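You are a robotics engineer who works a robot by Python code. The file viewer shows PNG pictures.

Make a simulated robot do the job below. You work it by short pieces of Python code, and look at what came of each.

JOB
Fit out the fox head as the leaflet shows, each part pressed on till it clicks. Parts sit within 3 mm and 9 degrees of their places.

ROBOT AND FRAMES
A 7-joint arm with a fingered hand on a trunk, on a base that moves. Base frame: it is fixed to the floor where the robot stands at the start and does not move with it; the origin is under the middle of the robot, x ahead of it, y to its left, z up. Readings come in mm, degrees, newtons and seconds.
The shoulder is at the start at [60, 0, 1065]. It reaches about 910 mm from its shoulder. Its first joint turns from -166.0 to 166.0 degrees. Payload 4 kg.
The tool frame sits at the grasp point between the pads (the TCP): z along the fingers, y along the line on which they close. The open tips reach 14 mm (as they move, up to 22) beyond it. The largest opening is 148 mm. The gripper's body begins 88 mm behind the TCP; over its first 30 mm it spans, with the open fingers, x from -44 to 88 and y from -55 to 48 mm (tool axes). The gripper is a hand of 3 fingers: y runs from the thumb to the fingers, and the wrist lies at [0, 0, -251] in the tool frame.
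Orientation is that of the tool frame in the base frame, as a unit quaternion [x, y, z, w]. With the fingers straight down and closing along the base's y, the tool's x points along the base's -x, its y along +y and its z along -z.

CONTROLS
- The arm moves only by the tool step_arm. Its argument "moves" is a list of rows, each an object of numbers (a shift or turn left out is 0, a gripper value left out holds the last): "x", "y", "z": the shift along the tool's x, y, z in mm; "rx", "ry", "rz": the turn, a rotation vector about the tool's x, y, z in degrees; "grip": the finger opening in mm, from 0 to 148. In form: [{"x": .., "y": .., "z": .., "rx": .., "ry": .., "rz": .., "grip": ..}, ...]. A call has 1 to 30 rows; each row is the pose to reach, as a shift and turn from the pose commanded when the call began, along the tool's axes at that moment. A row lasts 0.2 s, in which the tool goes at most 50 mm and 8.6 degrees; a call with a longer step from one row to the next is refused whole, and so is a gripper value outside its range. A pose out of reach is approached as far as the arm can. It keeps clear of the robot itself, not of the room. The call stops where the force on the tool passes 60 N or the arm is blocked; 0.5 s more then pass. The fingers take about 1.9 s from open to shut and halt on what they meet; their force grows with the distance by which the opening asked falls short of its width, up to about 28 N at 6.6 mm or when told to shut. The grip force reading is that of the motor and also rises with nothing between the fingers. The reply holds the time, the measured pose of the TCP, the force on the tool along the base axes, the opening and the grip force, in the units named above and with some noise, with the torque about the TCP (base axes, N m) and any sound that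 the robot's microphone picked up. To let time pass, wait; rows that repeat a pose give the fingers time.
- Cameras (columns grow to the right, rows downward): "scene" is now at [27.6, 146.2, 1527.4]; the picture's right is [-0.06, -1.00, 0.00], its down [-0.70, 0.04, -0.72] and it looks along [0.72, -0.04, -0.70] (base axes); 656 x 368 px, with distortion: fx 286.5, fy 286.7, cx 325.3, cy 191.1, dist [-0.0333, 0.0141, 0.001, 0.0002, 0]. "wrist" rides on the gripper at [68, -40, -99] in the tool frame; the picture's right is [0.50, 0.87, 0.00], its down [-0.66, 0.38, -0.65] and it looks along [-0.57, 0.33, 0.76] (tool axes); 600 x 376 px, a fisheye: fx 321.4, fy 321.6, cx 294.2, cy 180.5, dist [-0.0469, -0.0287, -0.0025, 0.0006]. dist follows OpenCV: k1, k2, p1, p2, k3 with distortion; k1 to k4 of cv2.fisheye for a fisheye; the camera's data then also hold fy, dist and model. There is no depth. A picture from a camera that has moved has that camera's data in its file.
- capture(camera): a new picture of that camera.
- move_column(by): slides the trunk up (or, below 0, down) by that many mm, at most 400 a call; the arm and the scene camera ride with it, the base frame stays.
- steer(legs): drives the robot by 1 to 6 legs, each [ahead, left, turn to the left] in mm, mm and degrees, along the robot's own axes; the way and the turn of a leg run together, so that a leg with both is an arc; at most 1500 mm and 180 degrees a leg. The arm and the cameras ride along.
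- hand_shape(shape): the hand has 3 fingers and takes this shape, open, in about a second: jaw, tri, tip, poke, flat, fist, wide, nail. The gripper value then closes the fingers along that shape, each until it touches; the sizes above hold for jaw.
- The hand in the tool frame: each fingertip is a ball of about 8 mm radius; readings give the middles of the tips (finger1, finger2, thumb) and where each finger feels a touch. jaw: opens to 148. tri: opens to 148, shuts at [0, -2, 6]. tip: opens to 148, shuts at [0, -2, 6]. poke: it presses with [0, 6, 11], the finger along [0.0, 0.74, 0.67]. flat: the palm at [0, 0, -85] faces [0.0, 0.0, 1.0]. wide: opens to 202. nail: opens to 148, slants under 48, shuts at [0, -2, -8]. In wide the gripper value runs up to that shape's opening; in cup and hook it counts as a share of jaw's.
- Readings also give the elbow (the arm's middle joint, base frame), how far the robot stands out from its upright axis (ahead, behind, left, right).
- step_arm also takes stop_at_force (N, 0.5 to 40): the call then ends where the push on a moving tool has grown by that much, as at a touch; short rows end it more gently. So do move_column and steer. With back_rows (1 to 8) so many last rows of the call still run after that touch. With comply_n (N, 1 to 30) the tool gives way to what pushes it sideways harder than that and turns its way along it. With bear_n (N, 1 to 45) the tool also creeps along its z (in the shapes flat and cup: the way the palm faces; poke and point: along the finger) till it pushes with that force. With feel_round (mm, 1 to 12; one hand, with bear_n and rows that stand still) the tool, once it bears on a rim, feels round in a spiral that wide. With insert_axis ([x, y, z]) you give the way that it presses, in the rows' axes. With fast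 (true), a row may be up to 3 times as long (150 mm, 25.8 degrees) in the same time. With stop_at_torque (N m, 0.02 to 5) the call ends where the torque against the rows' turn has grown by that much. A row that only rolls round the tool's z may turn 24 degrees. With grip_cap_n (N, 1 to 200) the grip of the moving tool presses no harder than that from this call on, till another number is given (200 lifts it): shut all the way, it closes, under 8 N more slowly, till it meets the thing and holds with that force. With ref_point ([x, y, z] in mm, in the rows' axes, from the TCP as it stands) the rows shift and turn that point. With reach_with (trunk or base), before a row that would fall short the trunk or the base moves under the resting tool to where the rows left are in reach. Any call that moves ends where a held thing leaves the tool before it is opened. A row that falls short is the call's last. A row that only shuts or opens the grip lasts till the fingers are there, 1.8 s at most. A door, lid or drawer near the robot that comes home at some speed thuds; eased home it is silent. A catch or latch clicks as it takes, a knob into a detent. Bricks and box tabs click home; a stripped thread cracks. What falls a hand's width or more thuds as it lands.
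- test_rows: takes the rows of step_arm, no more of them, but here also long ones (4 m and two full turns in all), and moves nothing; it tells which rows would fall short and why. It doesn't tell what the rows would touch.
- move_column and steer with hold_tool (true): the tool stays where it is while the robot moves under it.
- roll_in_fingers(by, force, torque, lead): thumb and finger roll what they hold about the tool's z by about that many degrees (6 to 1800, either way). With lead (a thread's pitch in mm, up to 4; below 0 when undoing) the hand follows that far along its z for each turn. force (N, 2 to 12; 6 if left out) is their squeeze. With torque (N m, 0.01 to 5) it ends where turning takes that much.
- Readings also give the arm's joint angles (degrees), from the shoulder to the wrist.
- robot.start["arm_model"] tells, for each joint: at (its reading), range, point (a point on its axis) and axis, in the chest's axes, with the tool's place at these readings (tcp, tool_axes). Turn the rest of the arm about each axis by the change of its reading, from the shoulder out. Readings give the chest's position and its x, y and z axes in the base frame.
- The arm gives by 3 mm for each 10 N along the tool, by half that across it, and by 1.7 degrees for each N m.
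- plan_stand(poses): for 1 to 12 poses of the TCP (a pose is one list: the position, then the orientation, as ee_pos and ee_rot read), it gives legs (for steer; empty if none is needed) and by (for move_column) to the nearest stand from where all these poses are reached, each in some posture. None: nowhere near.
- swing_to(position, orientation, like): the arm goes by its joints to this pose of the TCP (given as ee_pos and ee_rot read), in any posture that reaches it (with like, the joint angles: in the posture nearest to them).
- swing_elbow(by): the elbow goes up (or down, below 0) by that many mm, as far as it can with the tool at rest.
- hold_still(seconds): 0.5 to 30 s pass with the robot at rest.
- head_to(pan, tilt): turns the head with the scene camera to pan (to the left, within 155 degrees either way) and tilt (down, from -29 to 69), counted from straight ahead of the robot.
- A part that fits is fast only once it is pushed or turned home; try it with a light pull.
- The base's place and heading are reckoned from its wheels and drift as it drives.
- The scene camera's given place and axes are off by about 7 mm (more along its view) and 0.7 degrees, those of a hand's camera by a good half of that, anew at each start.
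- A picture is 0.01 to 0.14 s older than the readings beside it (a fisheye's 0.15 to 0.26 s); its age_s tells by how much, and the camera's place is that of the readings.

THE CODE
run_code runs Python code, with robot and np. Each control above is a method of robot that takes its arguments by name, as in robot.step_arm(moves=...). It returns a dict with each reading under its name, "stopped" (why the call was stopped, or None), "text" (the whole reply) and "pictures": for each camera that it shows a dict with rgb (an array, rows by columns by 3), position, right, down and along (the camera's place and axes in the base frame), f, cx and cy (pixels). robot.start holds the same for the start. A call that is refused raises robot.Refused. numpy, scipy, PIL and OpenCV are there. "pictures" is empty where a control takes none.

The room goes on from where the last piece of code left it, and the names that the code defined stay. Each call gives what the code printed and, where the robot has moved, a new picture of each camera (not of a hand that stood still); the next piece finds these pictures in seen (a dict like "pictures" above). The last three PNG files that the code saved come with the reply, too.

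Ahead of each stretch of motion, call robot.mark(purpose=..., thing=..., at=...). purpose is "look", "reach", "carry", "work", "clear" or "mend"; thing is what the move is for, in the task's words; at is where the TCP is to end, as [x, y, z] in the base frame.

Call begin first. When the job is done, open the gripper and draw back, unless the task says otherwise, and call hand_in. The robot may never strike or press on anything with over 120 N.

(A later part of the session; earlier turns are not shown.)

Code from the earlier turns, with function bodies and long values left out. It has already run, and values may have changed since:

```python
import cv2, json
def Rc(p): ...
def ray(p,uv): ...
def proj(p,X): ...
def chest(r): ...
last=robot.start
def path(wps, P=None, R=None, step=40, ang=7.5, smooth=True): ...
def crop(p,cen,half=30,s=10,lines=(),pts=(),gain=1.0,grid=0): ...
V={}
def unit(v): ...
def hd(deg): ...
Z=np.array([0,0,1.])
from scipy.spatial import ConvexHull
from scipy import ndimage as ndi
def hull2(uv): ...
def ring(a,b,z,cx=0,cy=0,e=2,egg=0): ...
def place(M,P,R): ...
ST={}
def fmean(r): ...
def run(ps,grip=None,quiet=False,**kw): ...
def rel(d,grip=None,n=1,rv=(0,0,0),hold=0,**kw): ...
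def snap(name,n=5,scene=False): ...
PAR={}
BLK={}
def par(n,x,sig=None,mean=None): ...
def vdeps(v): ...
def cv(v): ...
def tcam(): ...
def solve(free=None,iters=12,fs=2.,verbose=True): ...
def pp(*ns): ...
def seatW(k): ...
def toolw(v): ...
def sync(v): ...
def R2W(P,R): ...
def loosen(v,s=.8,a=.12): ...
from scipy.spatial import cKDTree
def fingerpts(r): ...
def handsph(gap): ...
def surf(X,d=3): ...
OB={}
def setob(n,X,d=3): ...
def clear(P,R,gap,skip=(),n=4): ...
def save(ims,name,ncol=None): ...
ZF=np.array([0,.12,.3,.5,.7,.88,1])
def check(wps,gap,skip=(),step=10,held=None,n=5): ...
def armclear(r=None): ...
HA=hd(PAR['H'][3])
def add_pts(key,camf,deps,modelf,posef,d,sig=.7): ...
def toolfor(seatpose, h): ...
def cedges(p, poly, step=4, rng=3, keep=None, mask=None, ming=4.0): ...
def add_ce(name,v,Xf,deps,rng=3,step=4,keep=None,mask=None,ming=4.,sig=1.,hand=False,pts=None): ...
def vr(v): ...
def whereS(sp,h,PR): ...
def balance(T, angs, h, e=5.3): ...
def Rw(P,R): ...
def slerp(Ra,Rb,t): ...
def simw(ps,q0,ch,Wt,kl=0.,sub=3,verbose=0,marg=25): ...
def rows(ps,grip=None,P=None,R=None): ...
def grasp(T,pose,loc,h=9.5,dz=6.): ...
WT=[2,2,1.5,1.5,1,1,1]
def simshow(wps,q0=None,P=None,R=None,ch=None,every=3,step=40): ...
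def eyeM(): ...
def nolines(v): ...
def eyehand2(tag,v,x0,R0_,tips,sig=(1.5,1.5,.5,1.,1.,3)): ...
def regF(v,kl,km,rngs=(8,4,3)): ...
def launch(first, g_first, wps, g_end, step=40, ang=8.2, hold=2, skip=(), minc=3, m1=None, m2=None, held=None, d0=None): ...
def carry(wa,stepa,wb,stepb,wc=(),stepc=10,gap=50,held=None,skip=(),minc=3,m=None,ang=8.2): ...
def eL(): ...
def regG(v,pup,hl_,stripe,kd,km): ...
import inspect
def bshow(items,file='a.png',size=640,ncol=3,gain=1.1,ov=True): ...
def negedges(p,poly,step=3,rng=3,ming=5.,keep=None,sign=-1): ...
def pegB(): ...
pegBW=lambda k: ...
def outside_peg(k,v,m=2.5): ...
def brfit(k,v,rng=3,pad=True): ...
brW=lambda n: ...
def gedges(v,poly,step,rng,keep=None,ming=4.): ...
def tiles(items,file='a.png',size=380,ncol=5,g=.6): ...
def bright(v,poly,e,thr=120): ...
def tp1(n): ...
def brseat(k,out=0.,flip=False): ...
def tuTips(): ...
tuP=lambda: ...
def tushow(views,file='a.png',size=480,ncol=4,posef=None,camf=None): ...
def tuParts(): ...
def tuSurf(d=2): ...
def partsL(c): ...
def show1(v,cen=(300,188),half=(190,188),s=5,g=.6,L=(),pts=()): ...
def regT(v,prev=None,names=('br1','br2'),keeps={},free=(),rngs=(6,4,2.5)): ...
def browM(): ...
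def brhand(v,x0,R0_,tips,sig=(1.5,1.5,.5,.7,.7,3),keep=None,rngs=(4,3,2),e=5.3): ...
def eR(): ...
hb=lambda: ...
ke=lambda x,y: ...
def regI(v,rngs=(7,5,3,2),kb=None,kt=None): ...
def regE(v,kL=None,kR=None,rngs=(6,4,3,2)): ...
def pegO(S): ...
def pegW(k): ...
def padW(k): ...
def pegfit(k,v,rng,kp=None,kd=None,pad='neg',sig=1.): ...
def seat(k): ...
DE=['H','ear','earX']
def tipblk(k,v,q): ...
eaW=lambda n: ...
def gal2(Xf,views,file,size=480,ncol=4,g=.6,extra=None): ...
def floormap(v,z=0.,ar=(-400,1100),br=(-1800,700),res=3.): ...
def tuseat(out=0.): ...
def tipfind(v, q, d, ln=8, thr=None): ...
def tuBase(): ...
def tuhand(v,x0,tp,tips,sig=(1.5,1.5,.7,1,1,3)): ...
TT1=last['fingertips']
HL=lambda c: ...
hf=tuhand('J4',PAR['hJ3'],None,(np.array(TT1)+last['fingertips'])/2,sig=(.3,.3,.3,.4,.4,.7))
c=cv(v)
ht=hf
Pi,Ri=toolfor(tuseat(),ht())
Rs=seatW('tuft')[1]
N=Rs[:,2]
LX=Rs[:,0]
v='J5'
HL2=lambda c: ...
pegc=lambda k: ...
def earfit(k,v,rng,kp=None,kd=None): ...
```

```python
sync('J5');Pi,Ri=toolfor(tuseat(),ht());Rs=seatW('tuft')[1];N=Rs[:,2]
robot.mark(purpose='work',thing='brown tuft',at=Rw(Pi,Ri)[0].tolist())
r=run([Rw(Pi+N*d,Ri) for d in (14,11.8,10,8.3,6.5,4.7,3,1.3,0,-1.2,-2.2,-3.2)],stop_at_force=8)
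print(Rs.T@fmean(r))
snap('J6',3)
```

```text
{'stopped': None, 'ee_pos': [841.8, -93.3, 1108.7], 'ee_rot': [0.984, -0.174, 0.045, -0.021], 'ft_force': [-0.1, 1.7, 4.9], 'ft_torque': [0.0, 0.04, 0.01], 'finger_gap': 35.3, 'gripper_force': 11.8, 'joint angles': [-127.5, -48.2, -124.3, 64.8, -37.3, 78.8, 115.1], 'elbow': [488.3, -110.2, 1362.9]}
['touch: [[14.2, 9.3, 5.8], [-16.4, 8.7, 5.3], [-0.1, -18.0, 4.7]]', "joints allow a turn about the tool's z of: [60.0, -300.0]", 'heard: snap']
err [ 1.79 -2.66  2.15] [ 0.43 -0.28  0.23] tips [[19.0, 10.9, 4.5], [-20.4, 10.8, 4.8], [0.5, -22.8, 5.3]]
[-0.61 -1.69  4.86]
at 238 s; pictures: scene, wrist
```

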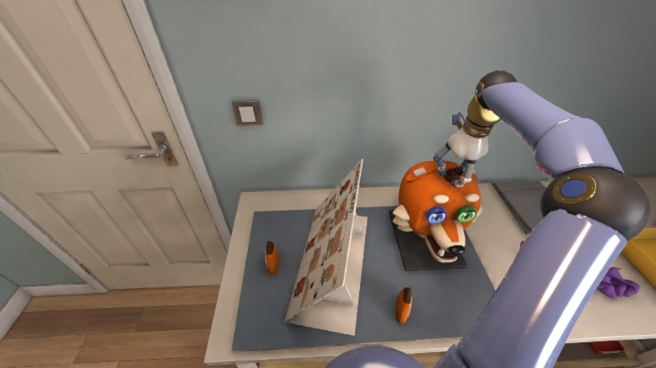

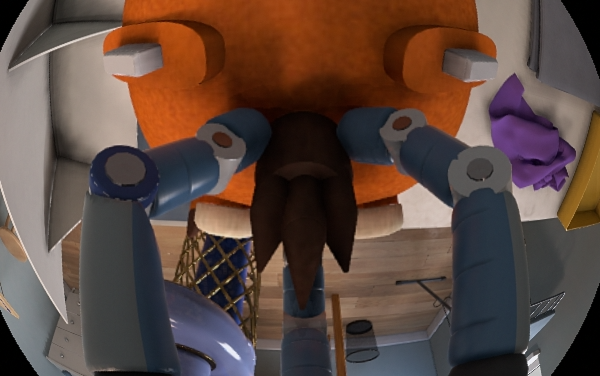

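```python
r=rel(N*4.8,n=3,hold=3,quiet=True);F=fmean(r);print(F,Rs.T@F,[l for l in r['text'].split('\n') if 'heard' in l or 'mean' in l])
snap('J7',3)
for v in('J6','J7'):
    loosen(v,2.5,.3);PAR['v'+v][:]=PAR['vJ5']
    BLK['tmp']=(vdeps(v),lambda:(proj(cv(v),np.vstack([pegc('earL'),pegc('earR')]))-[(119,65),(483,71)]).ravel())
    solve(['v'+v],verbose=False);del BLK['tmp']
    for rng in(4,3,2):
        earfit('earL',v,rng,None,lambda x,y:y<80);earfit('earR',v,rng,None,lambda x,y:y<85);solve(['v'+v],verbose=False)
    vr(v);hh=tuhand(v,PAR['hJ4'],None,V[v]['p']['r']['fingertips'],sig=(.4,.4,.8,.4,.4,.7));whereS(tuseat(),hh(),toolw(v))
```

```text
[-1.07  1.43 -4.08] [ 1.2  -1.58 -3.99] ['mean force: [-1.07, 1.43, -4.08]']
{'ce_earL_J6': 0.3, 'ce_earLpad_J6': 0.4, 'ce_earR_J6': 0.6, 'ce_earRpad_J6': 0.3}
hJ6 [-1.11  0.   16.24 -0.32  0.06  0.52] +- [0.22 0.19 0.47 0.38 0.39 0.7 ]
{'ce_held_': 0.2, 'touch_': 0.6}
part in seat frame [ 0.29 -0.04  0.94] rot [-0.22  0.1   0.33]
{'ce_earL_J7': 0.4, 'ce_earLpad_J7': 0.5, 'ce_earR_J7': 0.5, 'ce_earRpad_J7': 0.4}
hJ7 [-1.21  0.07 17.14 -0.29  0.11  0.51] +- [0.22 0.19 0.46 0.38 0.39 0.7 ]
{'ce_held_': 0.2, 'touch_': 0.4}
part in seat frame [0.25 0.   1.06] rot [-0.26 -0.07 -0.12]
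at 239 s; pictures: scene, wrist
```

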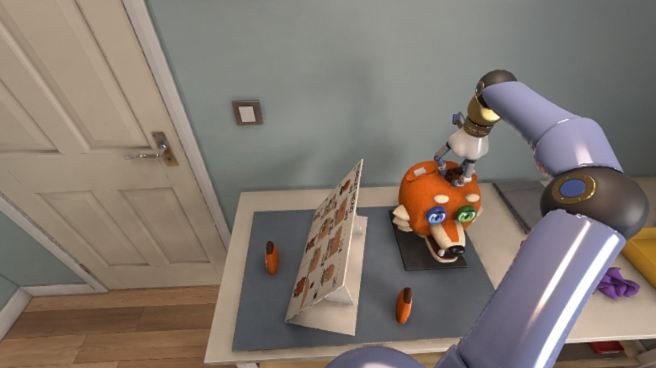

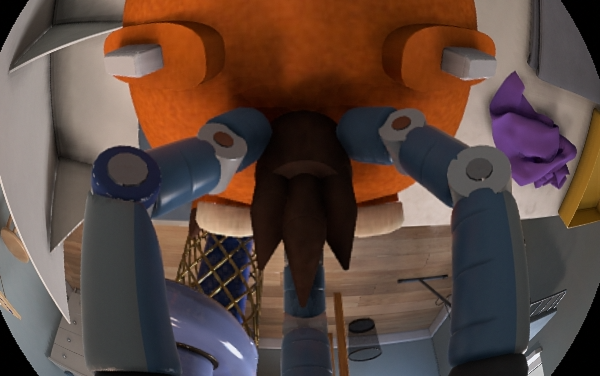

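```python
OB['tuftOn']=cKDTree(place(tuSurf(1.5),*tuseat(1)));del OB['peg_tuft']
for k in('earL','earR'): setob('peg_'+k,pegW(k),2);setob('pad_'+k,np.vstack([padW(k),padW(k)-seatW(k)[1][:,2]*12]),2)
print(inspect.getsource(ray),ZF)
def rays(c,uv): return np.array([ray(c,q) for q in uv])
def gn(c,X):
    D=X-c['position'];D=D/np.linalg.norm(D,axis=1)[:,None];m=unit(D.mean(0));e1=unit(np.cross(m,c['right']+.01));e2=np.cross(m,e1);B=np.array([e1,e2,m]);G=D@B.T
    return G[:,:2]/G[:,2:],B
def silh(c,X):
    g,B=gn(c,X);ix=ConvexHull(g).vertices;ix=np.r_[ix,ix[0]];P=X[ix]
    out=[P[i]+t*(P[i+1]-P[i]) for i in range(len(P)-1) for t in np.linspace(0,1,max(2,int(np.linalg.norm(P[i+1]-P[i])/4)+2))[:-1]]
    return proj(c,np.array(out+[P[0]]))
def add_sil(name,v,Xf,deps,e,hand=False,sig=1.):
    camf=tcam if hand else (lambda:cv(v));key='sl_%s_%s'%(name,v);BLK.pop(key,None);SL[v,name]=(camf,Xf,e)
    if len(e)<3: return
    c0=camf();dc=rays(c0,e)@Rc(c0)
    def f():
        c=camf();g,B=gn(c,Xf());G=dc@Rc(c).T@B.T;eq=ConvexHull(g).equations
        return ((G[:,:2]/G[:,2:])@eq[:,:2].T+eq[:,2]).max(1)*G[:,2]*c['f']/sig
    BLK[key]=((['w'] if hand else vdeps(v))+deps,f)
SL={}
def fmask(v,m=2.5):
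    p=V[v]['p'];M=np.zeros(p['rgb'].shape[:2],np.uint8)
    if p['model']!='fisheye': return M>0
    tp=np.array(p['r']['fingertips']);c=tcam()
    for t,ang in zip(tp,(30,150,-90)):
        f=fingerpts(np.linalg.norm(t[:2]))
        for i in range(3):
            for s in np.linspace(0,1,14):
                q=f[i]*(1-s)+f[i+1]*s;X=hd(ang)*q[0]+Z*q[1];d=np.linalg.norm(X-c['position'])
                if (X-c['position'])@c['along']/d<.2: continue
                uv=proj(c,X[None])[0];cv2.circle(M,(int(uv[0]),int(uv[1])),int(c['f']*np.arcsin(min(.95,(q[2]+m)/d))),1,-1)
    M[p['rgb'].max(2)<6]=1;return ndi.binary_dilation(M>0,iterations=2)
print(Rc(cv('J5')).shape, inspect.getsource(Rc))
ims=[]
for v in('E2','C1','F1','C3'):
    im=V[v]['p']['rgb'].copy();im[fmask(v)]//=3;n='ea2' if v[0]=='F' else 'ea1';cv2.polylines(im,[silh(cv(v),eaW(n)).astype(np.int32)],True,(0,255,0));ims.append(cv2.resize(im,None,fx=1.5,fy=1.5))
save(ims,'a.png',2)
```

```text
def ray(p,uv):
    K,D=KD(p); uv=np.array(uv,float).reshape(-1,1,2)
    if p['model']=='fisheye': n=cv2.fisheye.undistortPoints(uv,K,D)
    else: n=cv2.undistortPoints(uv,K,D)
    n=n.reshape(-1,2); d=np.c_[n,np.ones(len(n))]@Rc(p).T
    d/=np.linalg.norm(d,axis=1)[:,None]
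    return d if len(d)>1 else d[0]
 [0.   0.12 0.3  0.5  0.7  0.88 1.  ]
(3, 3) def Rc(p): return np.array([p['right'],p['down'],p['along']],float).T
at 239 s; pictures: a.png
```

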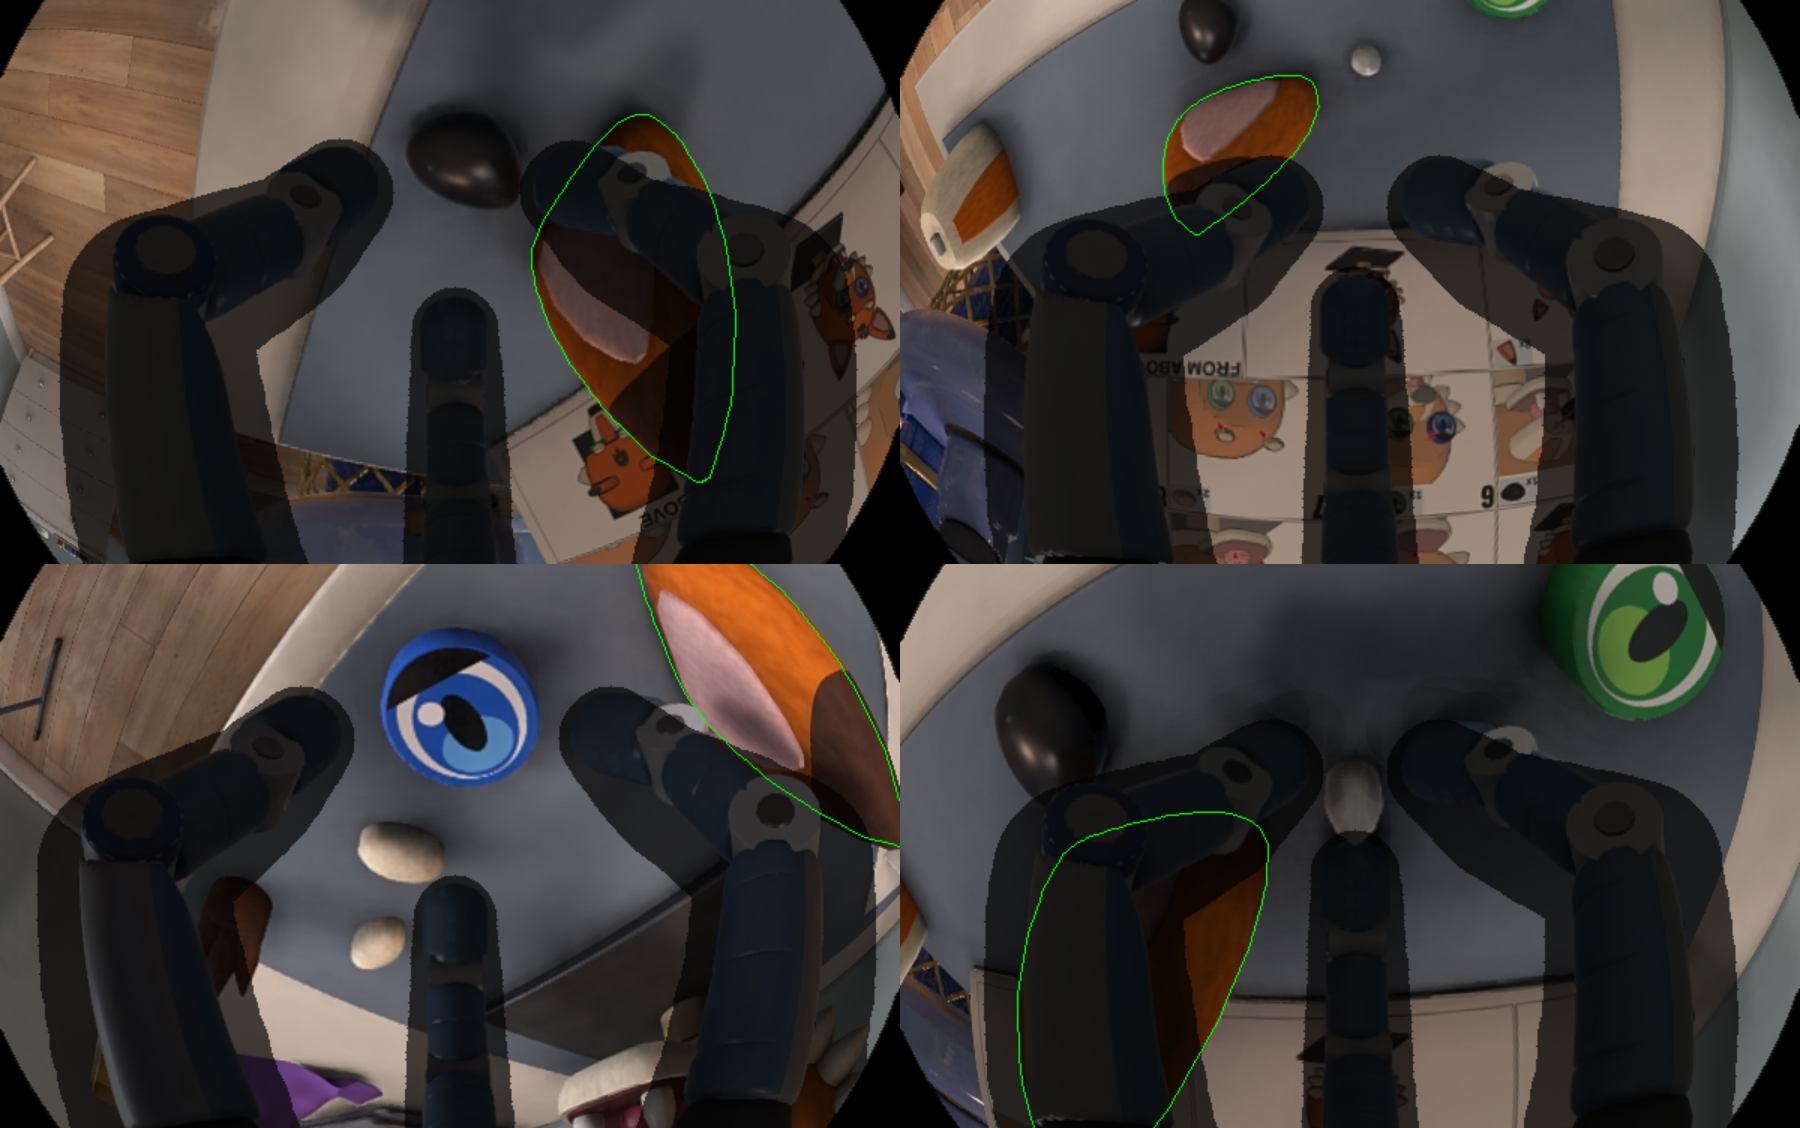

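```python
def fmask2(v):
    M=fmask(v,1.5).astype(np.uint8);p=V[v]['p']
    if p['model']=='fisheye':
        r=np.linalg.norm(np.array(p['r']['fingertips'])[0,:2]);cv2.circle(M,(int(np.interp(r,[18,28,45,60],[397,418,455,480])),int(np.interp(r,[18,28,45,60],[127,118,104,95]))),27,1,-1)
    return M>0
for k in [k for k in BLK if k.startswith(('p_ea1','p_ea2','ce_ea1','ce_ea2'))]: del BLK[k]
ZE=np.array([0,.06,.14,.25,.37,.5,.62,.74,.85,.94,1.])
s=PAR['eaM'];par('eaA',np.interp(ZE,ZF,s[:7]),2.5);par('eaB',np.interp(ZE,ZF,s[7:14]),2.);par('eaH',[117.,2.8],[4,.3])
BLK['eaSm']=(['eaA','eaB'],lambda:np.r_[np.diff(np.diff(PAR['eaA'])/np.diff(ZE*117),2)/.06,np.diff(np.diff(PAR['eaB'])/np.diff(ZE*117),2)/.03])
def earM(): return np.vstack([ring(a,b,z*PAR['eaH'][0],0,0,PAR['eaH'][1]) for a,b,z in zip(PAR['eaA'],PAR['eaB'],ZE)])
eaW=lambda n:place(earM(),*tp1(n))
EAD=['eaA','eaB','eaH','brZ']
def earedges(v,poly,rng,step=5,keep=None,usemask=True):
    p=V[v]['p'];q=dict(p);q['rgbf']=255*(np.maximum(p['rgbf'],0)/255)**.6
    e=cedges(q,poly,step,rng,keep,fmask2(v) if usemask else None,5.)
    return e
EV=[('ea1',v) for v in('W5','W7','W2','E2','E3','C1','C2','C3','G2','G1','D2')]+[('ea2',v) for v in('F1','F2','B1','E0','D0')]
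for rng in(4,3,2):
    for n,v in EV: add_sil(n,v,(lambda n=n:eaW(n)),[n]+EAD,earedges(v,silh(cv(v),eaW(n)),rng,5 if v not in('E0','D0','W2') else 3),sig=1.2)
    solve(['ea1','ea2','eaA','eaB','eaH']);pp('ea1','ea2','eaA','eaB','eaH')
def slshow(items,file='a.png',size=480,ncol=4,g=.6,extra=None):
    ims=[]
    for n,v in items:
        c,X,e=SL[v,n];uv=silh(c(),X());lo=np.maximum(uv.min(0),0);hi=np.minimum(uv.max(0),V[v]['p']['rgb'].shape[1::-1]);half=int((hi-lo).max()*.55+4)
        p=dict(V[v]['p']);p['rgbf']=255*(np.maximum(p['rgbf'],0)/255)**g
        im=cv2.resize(crop(p,(lo+hi)/2,half,size/2/half,[uv]+(extra(c()) if extra else []),e,grid=20),(size,size));cv2.putText(im,v,(size-60,size-10),0,.6,(255,255,255),1);ims.append(im)
    save(ims,file,ncol)
slshow(EV)
```

```text
Traceback (most recent call last):
  File "code230", line 19, in <module>
    for n,v in EV: add_sil(n,v,(lambda n=n:eaW(n)),[n]+EAD,earedges(v,silh(cv(v),eaW(n)),rng,5 if v not in('E0','D0','W2') else 3),sig=1.2)
                                                           ~~~~~~~~^^^^^^^^^^^^^^^^^^^^^^^^^^^^^^^^^^^^^^^^^^^^^^^^^^^^^^^^^^^^^^^
  File "code230", line 15, in earedges
    e=cedges(q,poly,step,rng,keep,fmask2(v) if usemask else None,5.)
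                                  ~~~~~~^^^
  File "code230", line 2, in fmask2
    M=fmask(v,1.5).astype(np.uint8);p=V[v]['p']
      ~~~~~^^^^^^^
  File "code229", line 24, in fmask
    tp=np.array(p['r']['fingertips']);c=tcam()
                ~^^^^^
KeyError: 'r'
at 239 s; pictures: none, as the robot has not moved
```

```python
print([v for n,v in EV if 'r' not in V[v]['p']])
EV=[(n,v) for n,v in EV if 'r' in V[v]['p']]
for rng in(4,3,2):
    for n,v in EV: add_sil(n,v,(lambda n=n:eaW(n)),[n]+EAD,earedges(v,silh(cv(v),eaW(n)),rng,5 if v not in('E0','D0','W2') else 3),sig=1.2)
    solve(['ea1','ea2','eaA','eaB','eaH']);pp('ea1','ea2','eaA','eaB','eaH')
def slshow(items,file='a.png',size=480,ncol=4,g=.6,extra=None):
    ims=[]
    for n,v in items:
        c,X,e=SL[v,n];uv=silh(c(),X());lo=np.maximum(uv.min(0),0);hi=np.minimum(uv.max(0),V[v]['p']['rgb'].shape[1::-1]);half=int((hi-lo).max()*.55+4)
        p=dict(V[v]['p']);p['rgbf']=255*(np.maximum(p['rgbf'],0)/255)**g
        im=cv2.resize(crop(p,(lo+hi)/2,half,size/2/half,[uv]+(extra(c()) if extra else []),e,grid=20),(size,size));cv2.putText(im,v,(size-60,size-10),0,.6,(255,255,255),1);ims.append(im)
    save(ims,file,ncol)
slshow(EV)
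```

```text
['W5', 'W2']
cost 401.4 iters 5 N 30
ea1 [701.25 401.44   7.31] +- [0.07 0.13 0.26]
ea2 [594.78   6.54 172.18] +- [0.16 0.12 0.29]
eaA [41.21 41.58 41.27 39.84 37.33 32.93 28.16 22.21 15.26  8.14  2.43] +- [0.17 0.15 0.14 0.13 0.18 0.28 0.37 0.55 0.78 1.02 1.42]
eaB [15.27 15.82 16.15 16.06 15.34 13.91 12.33 10.55  8.46  6.19  4.28] +- [0.14 0.24 0.3  0.32 0.3  0.27 0.26 0.31 0.36 0.5  0.82]
eaH [115.88   3.05] +- [1.48 0.08]
cost 218.1 iters 3 N 30
ea1 [701.3  401.55   7.24] +- [0.07 0.13 0.24]
ea2 [595.12   6.78 172.33] +- [0.15 0.11 0.24]
eaA [41.29 41.55 41.25 39.88 37.37 32.87 28.1  22.21 15.4   8.35  2.63] +- [0.17 0.16 0.14 0.13 0.15 0.2  0.25 0.36 0.5  0.79 1.25]
eaB [15.03 15.65 16.03 15.97 15.27 13.88 12.32 10.5   8.36  6.06  4.12] +- [0.14 0.23 0.3  0.31 0.29 0.26 0.24 0.26 0.28 0.38 0.69]
eaH [115.58   3.09] +- [0.88 0.08]
cost 162.6 iters 3 N 30
ea1 [701.3  401.56   7.54] +- [0.07 0.12 0.23]
ea2 [595.28   6.84 172.67] +- [0.15 0.11 0.23]
eaA [41.16 41.51 41.24 39.89 37.32 32.74 27.88 22.03 15.21  8.09  2.25] +- [0.16 0.15 0.14 0.13 0.17 0.26 0.34 0.5  0.71 0.99 1.38]
eaB [15.04 15.67 16.01 15.86 15.12 13.85 12.4  10.57  8.32  5.82  3.7 ] +- [0.14 0.23 0.29 0.31 0.3  0.27 0.24 0.28 0.35 0.54 0.88]
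eaH [115.97   3.16] +- [1.35 0.08]
at 239 s; pictures: a.png
```

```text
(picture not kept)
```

```python
for n in('ea1','ea2'): setob(n,eaW(n),2.5)
TE=cKDTree(surf(earM(),.6))
def easeat(k,out=0.):
    P,R=seatW(k);return P+R[:,2]*out,R
for hh in(30,33): print(balance(TE,[120,240,360],hh))
Pg,Rg,hE,gapE=grasp(TE,tp1('ea1'),120,32.);print(Pg,gapE,hE[0])
print([clear(Pg+Z*d,Rg,60,('mat',),1)[0] for d in(0,20,50,90)],clear(Pg,Rg,gapE,('mat','ea1'),2))
S,lab=handsph(gapE);X=place(S[:,:3],Pg,Rg);d=OB['ea1'].query(X)[0]-S[:,3];print(sorted([(round(a,1),l,round(z)) for a,l,z in zip(d,lab,S[:,2])])[:10])
Pn,Rn=R2W(ST['P'],ST['R']);N=seatW('tuft')[1][:,2]
first=[(Pn-N*2.,Rn),(Pn-N*1,Rn),(Pn+N*12,Rn),(Pn+N*32,Rn),(Pn+N*55,Rn)]
print([clear(*x,76,(),1)[0] for x in first])
for mid in([690,120,1170.],[600,130,1170.],[540,130,1170.]):
    wps=[(Pn+N*70+[-50,45,0],slerp(Rn,Rg,.15)),(np.array(mid),slerp(Rn,Rg,.5)),(np.array([670,345,1110.]),slerp(Rn,Rg,.9)),(Pg+Z*115,Rg),(Pg,Rg)]
    print(mid);check([Rw(*x) for x in first[4:]+wps[:-1]],66);q=simshow([Rw(*x) for x in first[3:]+wps])
```

```text
(array([20.79,  0.  , 24.29]), [(-30, 3), (31, 3), (-1, 9)])
(array([20.41, -0.  , 24.12]), [(-30, 3), (30, 3), (1, 11)])
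[721.66 404.25 845.34] 36.35904198228577 [-17.79 -10.27  38.  ]
[(8.0, 'ea1', 'th0'), (9.3, 'ea1', 'f20'), (12.5, 'ea1', 'th0'), (20.6, 'ea1', 'th0')] [(22.3, 'mat', 'f10'), (60.5, 'leaflet', 'f21')]
[(np.float64(-2.2), 'f20', 5), (np.float64(-2.1), 'th0', 5), (np.float64(-1.8), 'f10', 5), (np.float64(-0.2), 'f20', -1), (np.float64(-0.2), 'th0', -1), (np.float64(1.2), 'f10', -1), (np.float64(1.8), 'f20', -6), (np.float64(1.8), 'th0', -6), (np.float64(3.9), 'f20', -12), (np.float64(3.9), 'th0', -12)]
[(0.9, 'pad_earR', 'f10'), (1.7, 'pad_earR', 'f10'), (9.8, 'tuftOn', 'f20'), (6.6, 'tuftOn', 'f20'), (9.1, 'tuftOn', 'f20')]
[690, 120, 1170.0]
73 [(0.8, 'tuftOn', 'f20', 3), (12.4, 'pad_earR', 'f10', 0), (13.0, 'pad_earL', 'th0', 0), (15.7, 'skull', 'f10', 0), (27.2, 'peg_earR', 'f10', 0)]
    2 [ 788.  -48. 1178.] [-122.  -37. -118.   74.  -32.   83.  112.] [ 446.  -89. 1411.] 
    5 [ 727.   53. 1175.] [-118.  -27. -109.   92.  -26.   77.  111.] [ 404.  -56. 1448.] 
    8 [ 684.  161. 1160.] [-126.  -24. -103.   99.  -25.   74.  115.] [ 408.  -26. 1456.] 
    11 [ 673.  276. 1129.] [-150.  -34. -107.   94.  -34.   75.  123.] [ 476.   14. 1425.] 
    14 [ 680.  364. 1071.] [-168.  -48. -112.   86.  -45.   77.  126.] [ 539.   73. 1368.] !!
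    17 [714. 403. 964.] [-176.  -64. -116.   77.  -57.   73.  124.] [ 584.  114. 1287.] !!
    20 [719. 408. 845.] [-179.  -76. -121.   75.  -66.   65.  126.] [ 602.  129. 1218.] !!
[600, 130, 1170.0]
79 [(0.7, 'tuftOn', 'f20', 3), (12.5, 'pad_earR', 'f10', 0), (13.0, 'pad_earL', 'th0', 0), (15.7, 'skull', 'f10', 0), (27.3, 'peg_earR', 'f10', 0)]
    1 [ 815.  -75. 1169.] [-126.  -42. -121.   66.  -34.   85.  114.] [ 469.  -95. 1391.] 
    4 [ 731.    2. 1178.] [-114.  -27. -111.   90.  -25.   77.  110.] [ 396.  -67. 1447.] 
    7 [ 647.   84. 1173.] [-89.  -6. -89. 108.  -6.  69.  98.] [ 320.   22. 1487.] 
    10 [ 611.  177. 1158.] [-82.  -3. -68. 112.  -3.  67. 100.] [ 313.   47. 1489.] 
    13 [ 646.  285. 1128.] [-71.  24. -62.  99.  23.  70.  78.] [ 337.  198. 1453.] 
    16 [ 682.  365. 1067.] [-63.  40. -52.  85.  33.  70.  71.] [ 381.  265. 1396.] 
    19 [715. 403. 962.] [-56.  55. -45.  77.  40.  64.  67.] [ 427.  303. 1326.] 
    22 [719. 408. 845.] [-52.  66. -39.  75.  45.  55.  65.] [ 453.  321. 1263.] 
[540, 130, 1170.0]
86 [(0.7, 'tuftOn', 'f20', 3), (12.5, 'pad_earR', 'f10', 0), (13.0, 'pad_earL', 'th0', 0), (15.7, 'skull', 'f10', 0), (27.3, 'peg_earR', 'f10', 0)]
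    0 [ 833.  -89. 1147.] [-128.  -46. -123.   63.  -36.   83.  115.] [ 485. -100. 1374.] 
    3 [ 758.  -29. 1180.] [-117.  -32. -114.   83.  -28.   80.  111.] [ 417.  -81. 1431.] 
    6 [ 664.   40. 1176.] [-95. -11. -99. 105. -10.  70. 100.] [ 331.   -5. 1482.] 
    9 [ 570.  109. 1172.] [-66. -22. -50. 121. -18.  72. 116.] [ 279.  -56. 1473.] 
    12 [ 575.  196. 1152.] [-73.  -9. -51. 117.  -7.  66. 108.] [ 303.   21. 1489.] 
    15 [ 634.  293. 1125.] [-68.  19. -52. 100.  17.  67.  84.] [ 338.  175. 1463.] 
    18 [ 682.  366. 1065.] [-59.  38. -45.  85.  28.  68.  75.] [ 389.  251. 1404.] 
    21 [715. 403. 961.] [-52.  53. -39.  77.  34.  62.  70.] [ 435.  291. 1335.] 
    24 [719. 408. 845.] [-50.  64. -34.  75.  39.  52.  68.] [ 462.  311. 1272.]
at 239 s; pictures: none, as the robot has not moved
```

```python
def launch(first,g_first,wps,g_end,step=40,ang=8.2,hold=2,skip=(),minc=3,m1=None,m2=None,dry=False):
    g1=[g_first]*len(first) if np.isscalar(g_first) else list(g_first)
    ps1=[Rw(*x) for x in first];ps2=path([Rw(*x) for x in wps],*(ps1[-1] if ps1 else (ST['P'],ST['R'])),step,ang);ps2+=[ps2[-1]]*hold
    n=len(ps2)-hold;g2=list(np.linspace(g1[-1],g_end,n+1)[1:])+[g_end]*hold;ps=ps1+ps2;g=g1+g2
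    cl=[clear(*R2W(p,r),gg,skip,1)[0] for (p,r),gg in zip(ps,g)];print(len(ps1),len(ps2),'clear',cl[:len(ps1)+3],sorted(cl[len(ps1)+3:])[:2])
    o=simw(ps,last['joint angles'],chest(last),WT,1);print('end',np.round(o[-1][0]),np.round(o[-1][1]))
    ix=np.unique(np.round(np.linspace(0,len(ps)-1,min(30,len(ps)))).astype(int))
    t=robot.test_rows(moves=rows([ps[i] for i in ix],None,ST['P'],ST['R']))['text'];print(t.split('\n')[0])
    if dry: return o[-1][0]
    assert t.startswith('every') and min(cl)[0]>minc and len(ps2)<=30
    if ps1:
        robot.mark(**m1);r=run(ps1,g1,quiet=True);print([l for l in r['text'].split('\n') if 'heard' in l]);assert not r['stopped'],r['stopped']
    robot.mark(**m2);r=run(ps2,g2);armclear();return r
first=[(Pn-N*2.,Rn),(Pn-N*1,Rn),(Pn+N*8,Rn),(Pn+N*16,Rn),(Pn+N*26,Rn),(Pn+N*44,Rn),(Pn+N*64,Rn)];g1=[56,60,68,76,78,78,78]
wps=[(Pn+N*74+[-55,45,0],slerp(Rn,Rg,.12)),(np.array([585,125,1170.]),slerp(Rn,Rg,.5)),(np.array([665,345,1115.]),slerp(Rn,Rg,.9)),(Pg+Z*115,Rg)]
q=launch(first,g1,wps,60,step=44,dry=True)
q=simshow([Rw(Pg,Rg)],q,*Rw(Pg+Z*115,Rg))
Pi,Ri=toolfor(easeat('earL'),hE);Ns=seatW('earL')[1][:,2]
for mid in([690,170,1180.],[640,150,1185.],[740,170,1180.]):
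    w2=[(Pg+Z*120,Rg),(np.array([700,370,1110.]),slerp(Rg,Ri,.15)),(np.array(mid),slerp(Rg,Ri,.6)),(Pi+Ns*50-HA*25,Ri),(Pi,Ri)]
    print(mid);simshow([Rw(*x) for x in w2],q,*Rw(Pg,Rg))
print(clear(Pi,Ri,gapE,('peg_earL','pad_earL'),3),clear(Pi,Ri,62,('peg_earL','pad_earL'),3))
```

```text
7 20 clear [(3.0, 'skull', 'f10'), (4.4, 'skull', 'f10'), (8.6, 'tuftOn', 'f21'), (8.5, 'tuftOn', 'f20'), (8.1, 'tuftOn', 'f20'), (6.1, 'tuftOn', 'f20'), (16.3, 'tuftOn', 'f20'), (31.3, 'tuftOn', 'f10'), (31.6, 'tuftOn', 'f10'), (58.2, 'tuftOn', 'f10')] [(33.7, 'ea1', 'th0'), (33.7, 'ea1', 'th0')]
end [-54.  55. -43.  75.  38.  65.  69.] [ 433.  301. 1324.]
every row is in reach
    2 [719. 408. 845.] [-52.  66. -38.  75.  44.  54.  66.] [ 455.  319. 1265.] 
[690, 170, 1180.0]
    0 [719. 408. 884.] [-53.  62. -40.  76.  42.  57.  67.] [ 447.  314. 1288.] 
    3 [ 713.  399. 1000.] [-55.  51. -45.  75.  35.  69.  67.] [ 425.  291. 1343.] 
    6 [ 698.  364. 1105.] [-56.  42. -48.  71.  27.  83.  58.] [ 409.  261. 1385.] 
    9 [ 691.  262. 1149.] [-54.  34. -50.  78.  14.  87.  31.] [ 398.  224. 1419.] 
    12 [ 705.  159. 1175.] [-50.  29. -51.  83.   2.  85.   4.] [ 397.  193. 1437.] 
    15 [ 789.   82. 1157.] [-36.  38. -49.  74.   0.  79. -25.] [ 458.  192. 1404.] 
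    18 [ 863.   21. 1103.] [-23.  49. -45.  65.   3.  71. -40.] [ 521.  175. 1356.] 
[640, 150, 1185.0]
    1 [719. 408. 925.] [-54.  58. -41.  76.  40.  61.  68.] [ 439.  307. 1308.] 
    4 [ 707.  390. 1041.] [-55.  48. -46.  73.  32.  75.  64.] [ 418.  281. 1360.] 
    7 [ 685.  329. 1125.] [-57.  38. -49.  76.  22.  84.  50.] [ 397.  246. 1404.] 
    10 [ 655.  220. 1162.] [-60.  24. -52.  89.   6.  84.  28.] [ 364.  191. 1450.] 
    13 [ 677.  130. 1177.] [-55.  22. -54.  92.  -3.  81.   3.] [ 369.  169. 1458.] 
    16 [ 779.   72. 1157.] [-38.  36. -50.  78.  -0.  77. -26.] [ 448.  190. 1412.] 
    19 [ 863.   21. 1103.] [-24.  49. -46.  65.   4.  71. -40.] [ 521.  176. 1355.] 
[740, 170, 1180.0]
    0 [719. 408. 884.] [-53.  62. -40.  76.  42.  57.  67.] [ 447.  314. 1287.] 
    3 [714. 400. 998.] [-55.  51. -44.  75.  35.  69.  67.] [ 425.  292. 1342.] 
    6 [ 701.  366. 1103.] [-55.  43. -48.  71.  27.  83.  58.] [ 411.  262. 1383.] 
    9 [ 718.  266. 1147.] [-49.  39. -49.  71.  17.  90.  31.] [ 423.  232. 1401.] 
    12 [ 746.  164. 1175.] [-43.  36. -50.  71.   7.  89.   2.] [ 436.  205. 1411.] 
    15 [ 804.   83. 1157.] [-33.  40. -48.  69.   2.  80. -25.] [ 472.  191. 1394.] 
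    18 [ 863.   21. 1103.] [-23.  49. -45.  65.   3.  71. -40.] [ 521.  175. 1356.] 
[(23.4, 'skull', 'th0'), (62.6, 'leaflet', 'f11'), (66.6, 'tuftOn', 'th0')] [(23.4, 'skull', 'th0'), (56.9, 'leaflet', 'f11'), (59.6, 'tuftOn', 'th0')]
at 239 s; pictures: scene, wrist
```

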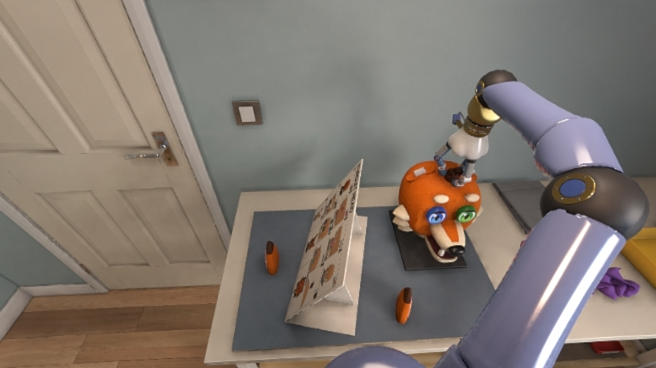

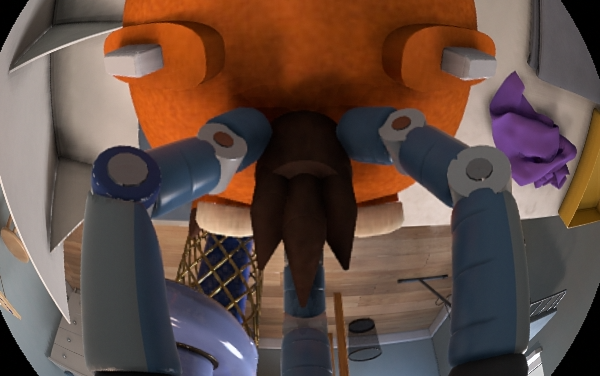

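```python
first[1]=first[0];g1=[48,60,68,76,78,78,78]
r=launch(first,g1,wps,60,step=44,minc=1,m1=dict(purpose='clear',thing='brown tuft',at=Rw(*first[-1])[0].tolist()),m2=dict(purpose='reach',thing='ear',at=Rw(Pg,Rg)[0].tolist()))
v='K1';snap(v,5,True);loosen(v,3,.3)
save([show1(v,(280,110),(110,100),7,L=[silh(cv(v),eaW('ea1'))])],'a.png')
```

```text
7 20 clear [(2.8, 'skull', 'f10'), (3.4, 'skull', 'f10'), (8.6, 'tuftOn', 'f21'), (8.5, 'tuftOn', 'f20'), (8.1, 'tuftOn', 'f20'), (6.1, 'tuftOn', 'f20'), (16.3, 'tuftOn', 'f20'), (31.3, 'tuftOn', 'f10'), (31.6, 'tuftOn', 'f10'), (58.2, 'tuftOn', 'f10')] [(33.7, 'ea1', 'th0'), (33.7, 'ea1', 'th0')]
end [-54.  55. -43.  75.  38.  65.  69.] [ 433.  301. 1324.]
every row is in reach
[]
{'stopped': None, 'ee_pos': [719.2, 407.7, 960.7], 'ee_rot': [0.947, 0.321, 0.0, 0.001], 'ft_force': [-0.1, 1.1, 0.1], 'ft_torque': [0.04, 0.01, 0.02], 'finger_gap': 60.2, 'gripper_force': 0.2, 'joint angles': [-53.4, 54.6, -41.9, 74.8, 37.2, 64.3, 69.2], 'elbow': [433.8, 297.4, 1325.7]}
['mean force: [0.09, 0.45, -0.22]', "joints allow a turn about the tool's z of: [110.0, -290.0]"]
err [ 0.57 -0.2   0.44] [-0.03  0.02 -0.23] tips [[32.8, 19.0, 5.7], [-32.9, 20.0, 6.5], [0.0, -39.6, 6.5]]
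elbow [ 435.11  298.06 1325.79] [(158, 'leaflet', 'upper'), (207, 'leaflet', 'fore')]
at 246 s; pictures: scene, wrist, a.png
```

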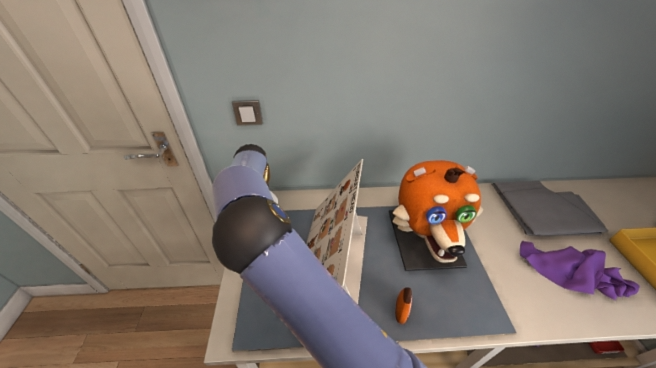

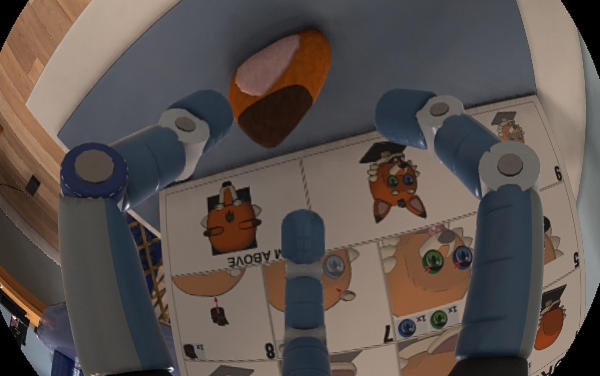

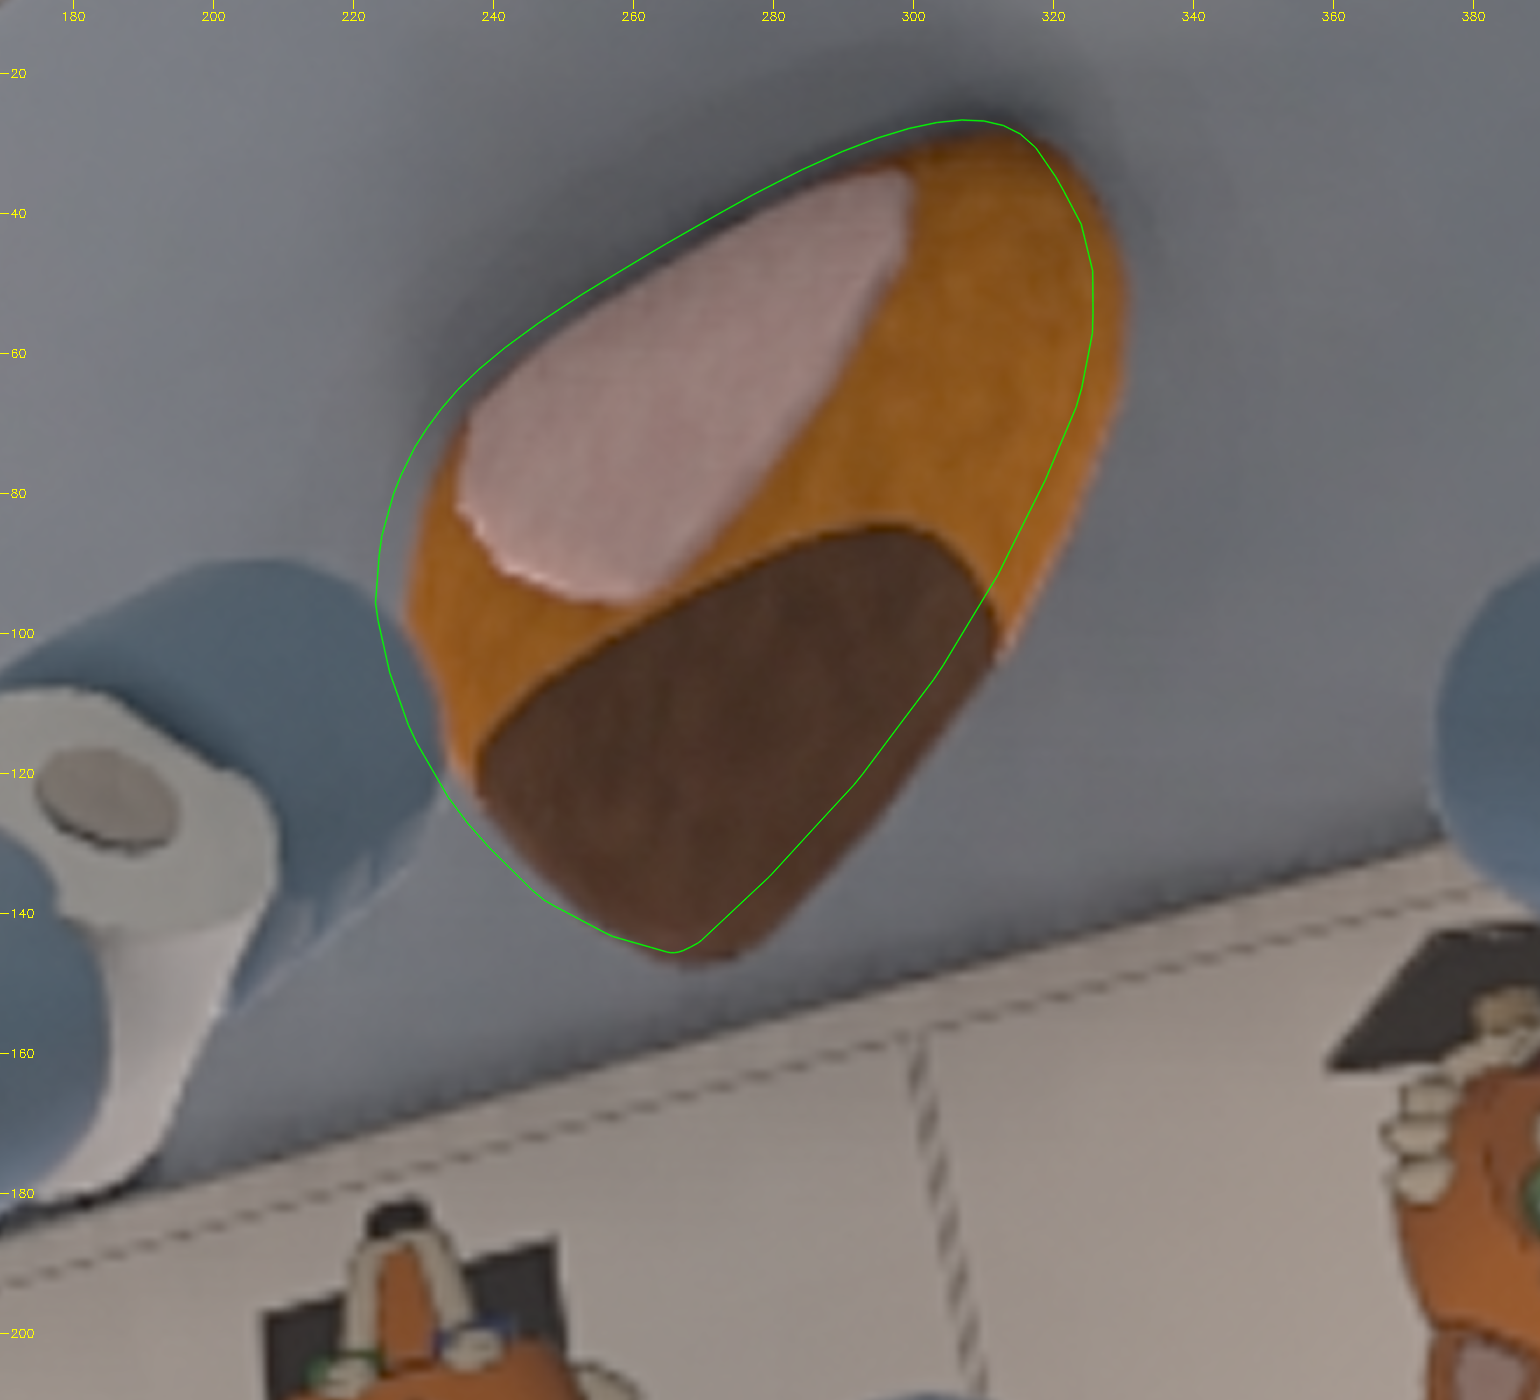

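```python
for rng in(7,5,3,2):
    add_sil('ea1',v,lambda:eaW('ea1'),['ea1']+EAD,earedges(v,silh(cv(v),eaW('ea1')),rng,4),sig=1.2);solve(['v'+v],verbose=False)
LN=['LmatNL','LlfBN','Lg1','Lg2','Lfr','Lg4','Lg5'];Lp=proj(cv(v),np.array([PAR[k] for k in LN]));print(dict(zip(LN,np.round(Lp,1).tolist())));pp('v'+v)
save([show1(v,(280,150),(240,140),4,pts=Lp)],'a.png')
a=crop(V[v]['p'],(232,220),45,10,gain=1.6)[::-1,::-1];b=crop(V[v]['p'],(395,182),45,10,gain=1.6)[::-1,::-1]
save([a.copy(),b.copy()],'b.png',2)
```

```text
{'LmatNL': [57.7, 135.4], 'LlfBN': [160.2, 190.5], 'Lg1': [301.4, 158.3], 'Lg2': [457.4, 119.3], 'Lfr': [166.8, 194.6], 'Lg4': [378.5, 241.4], 'Lg5': [259.5, 267.3]}
vK1 [-2.35 -1.33 -0.22 -0.   -0.19 -0.27] +- [0.64 0.67 1.06 0.23 0.2  0.24]
at 246 s; pictures: a.png, b.png
```

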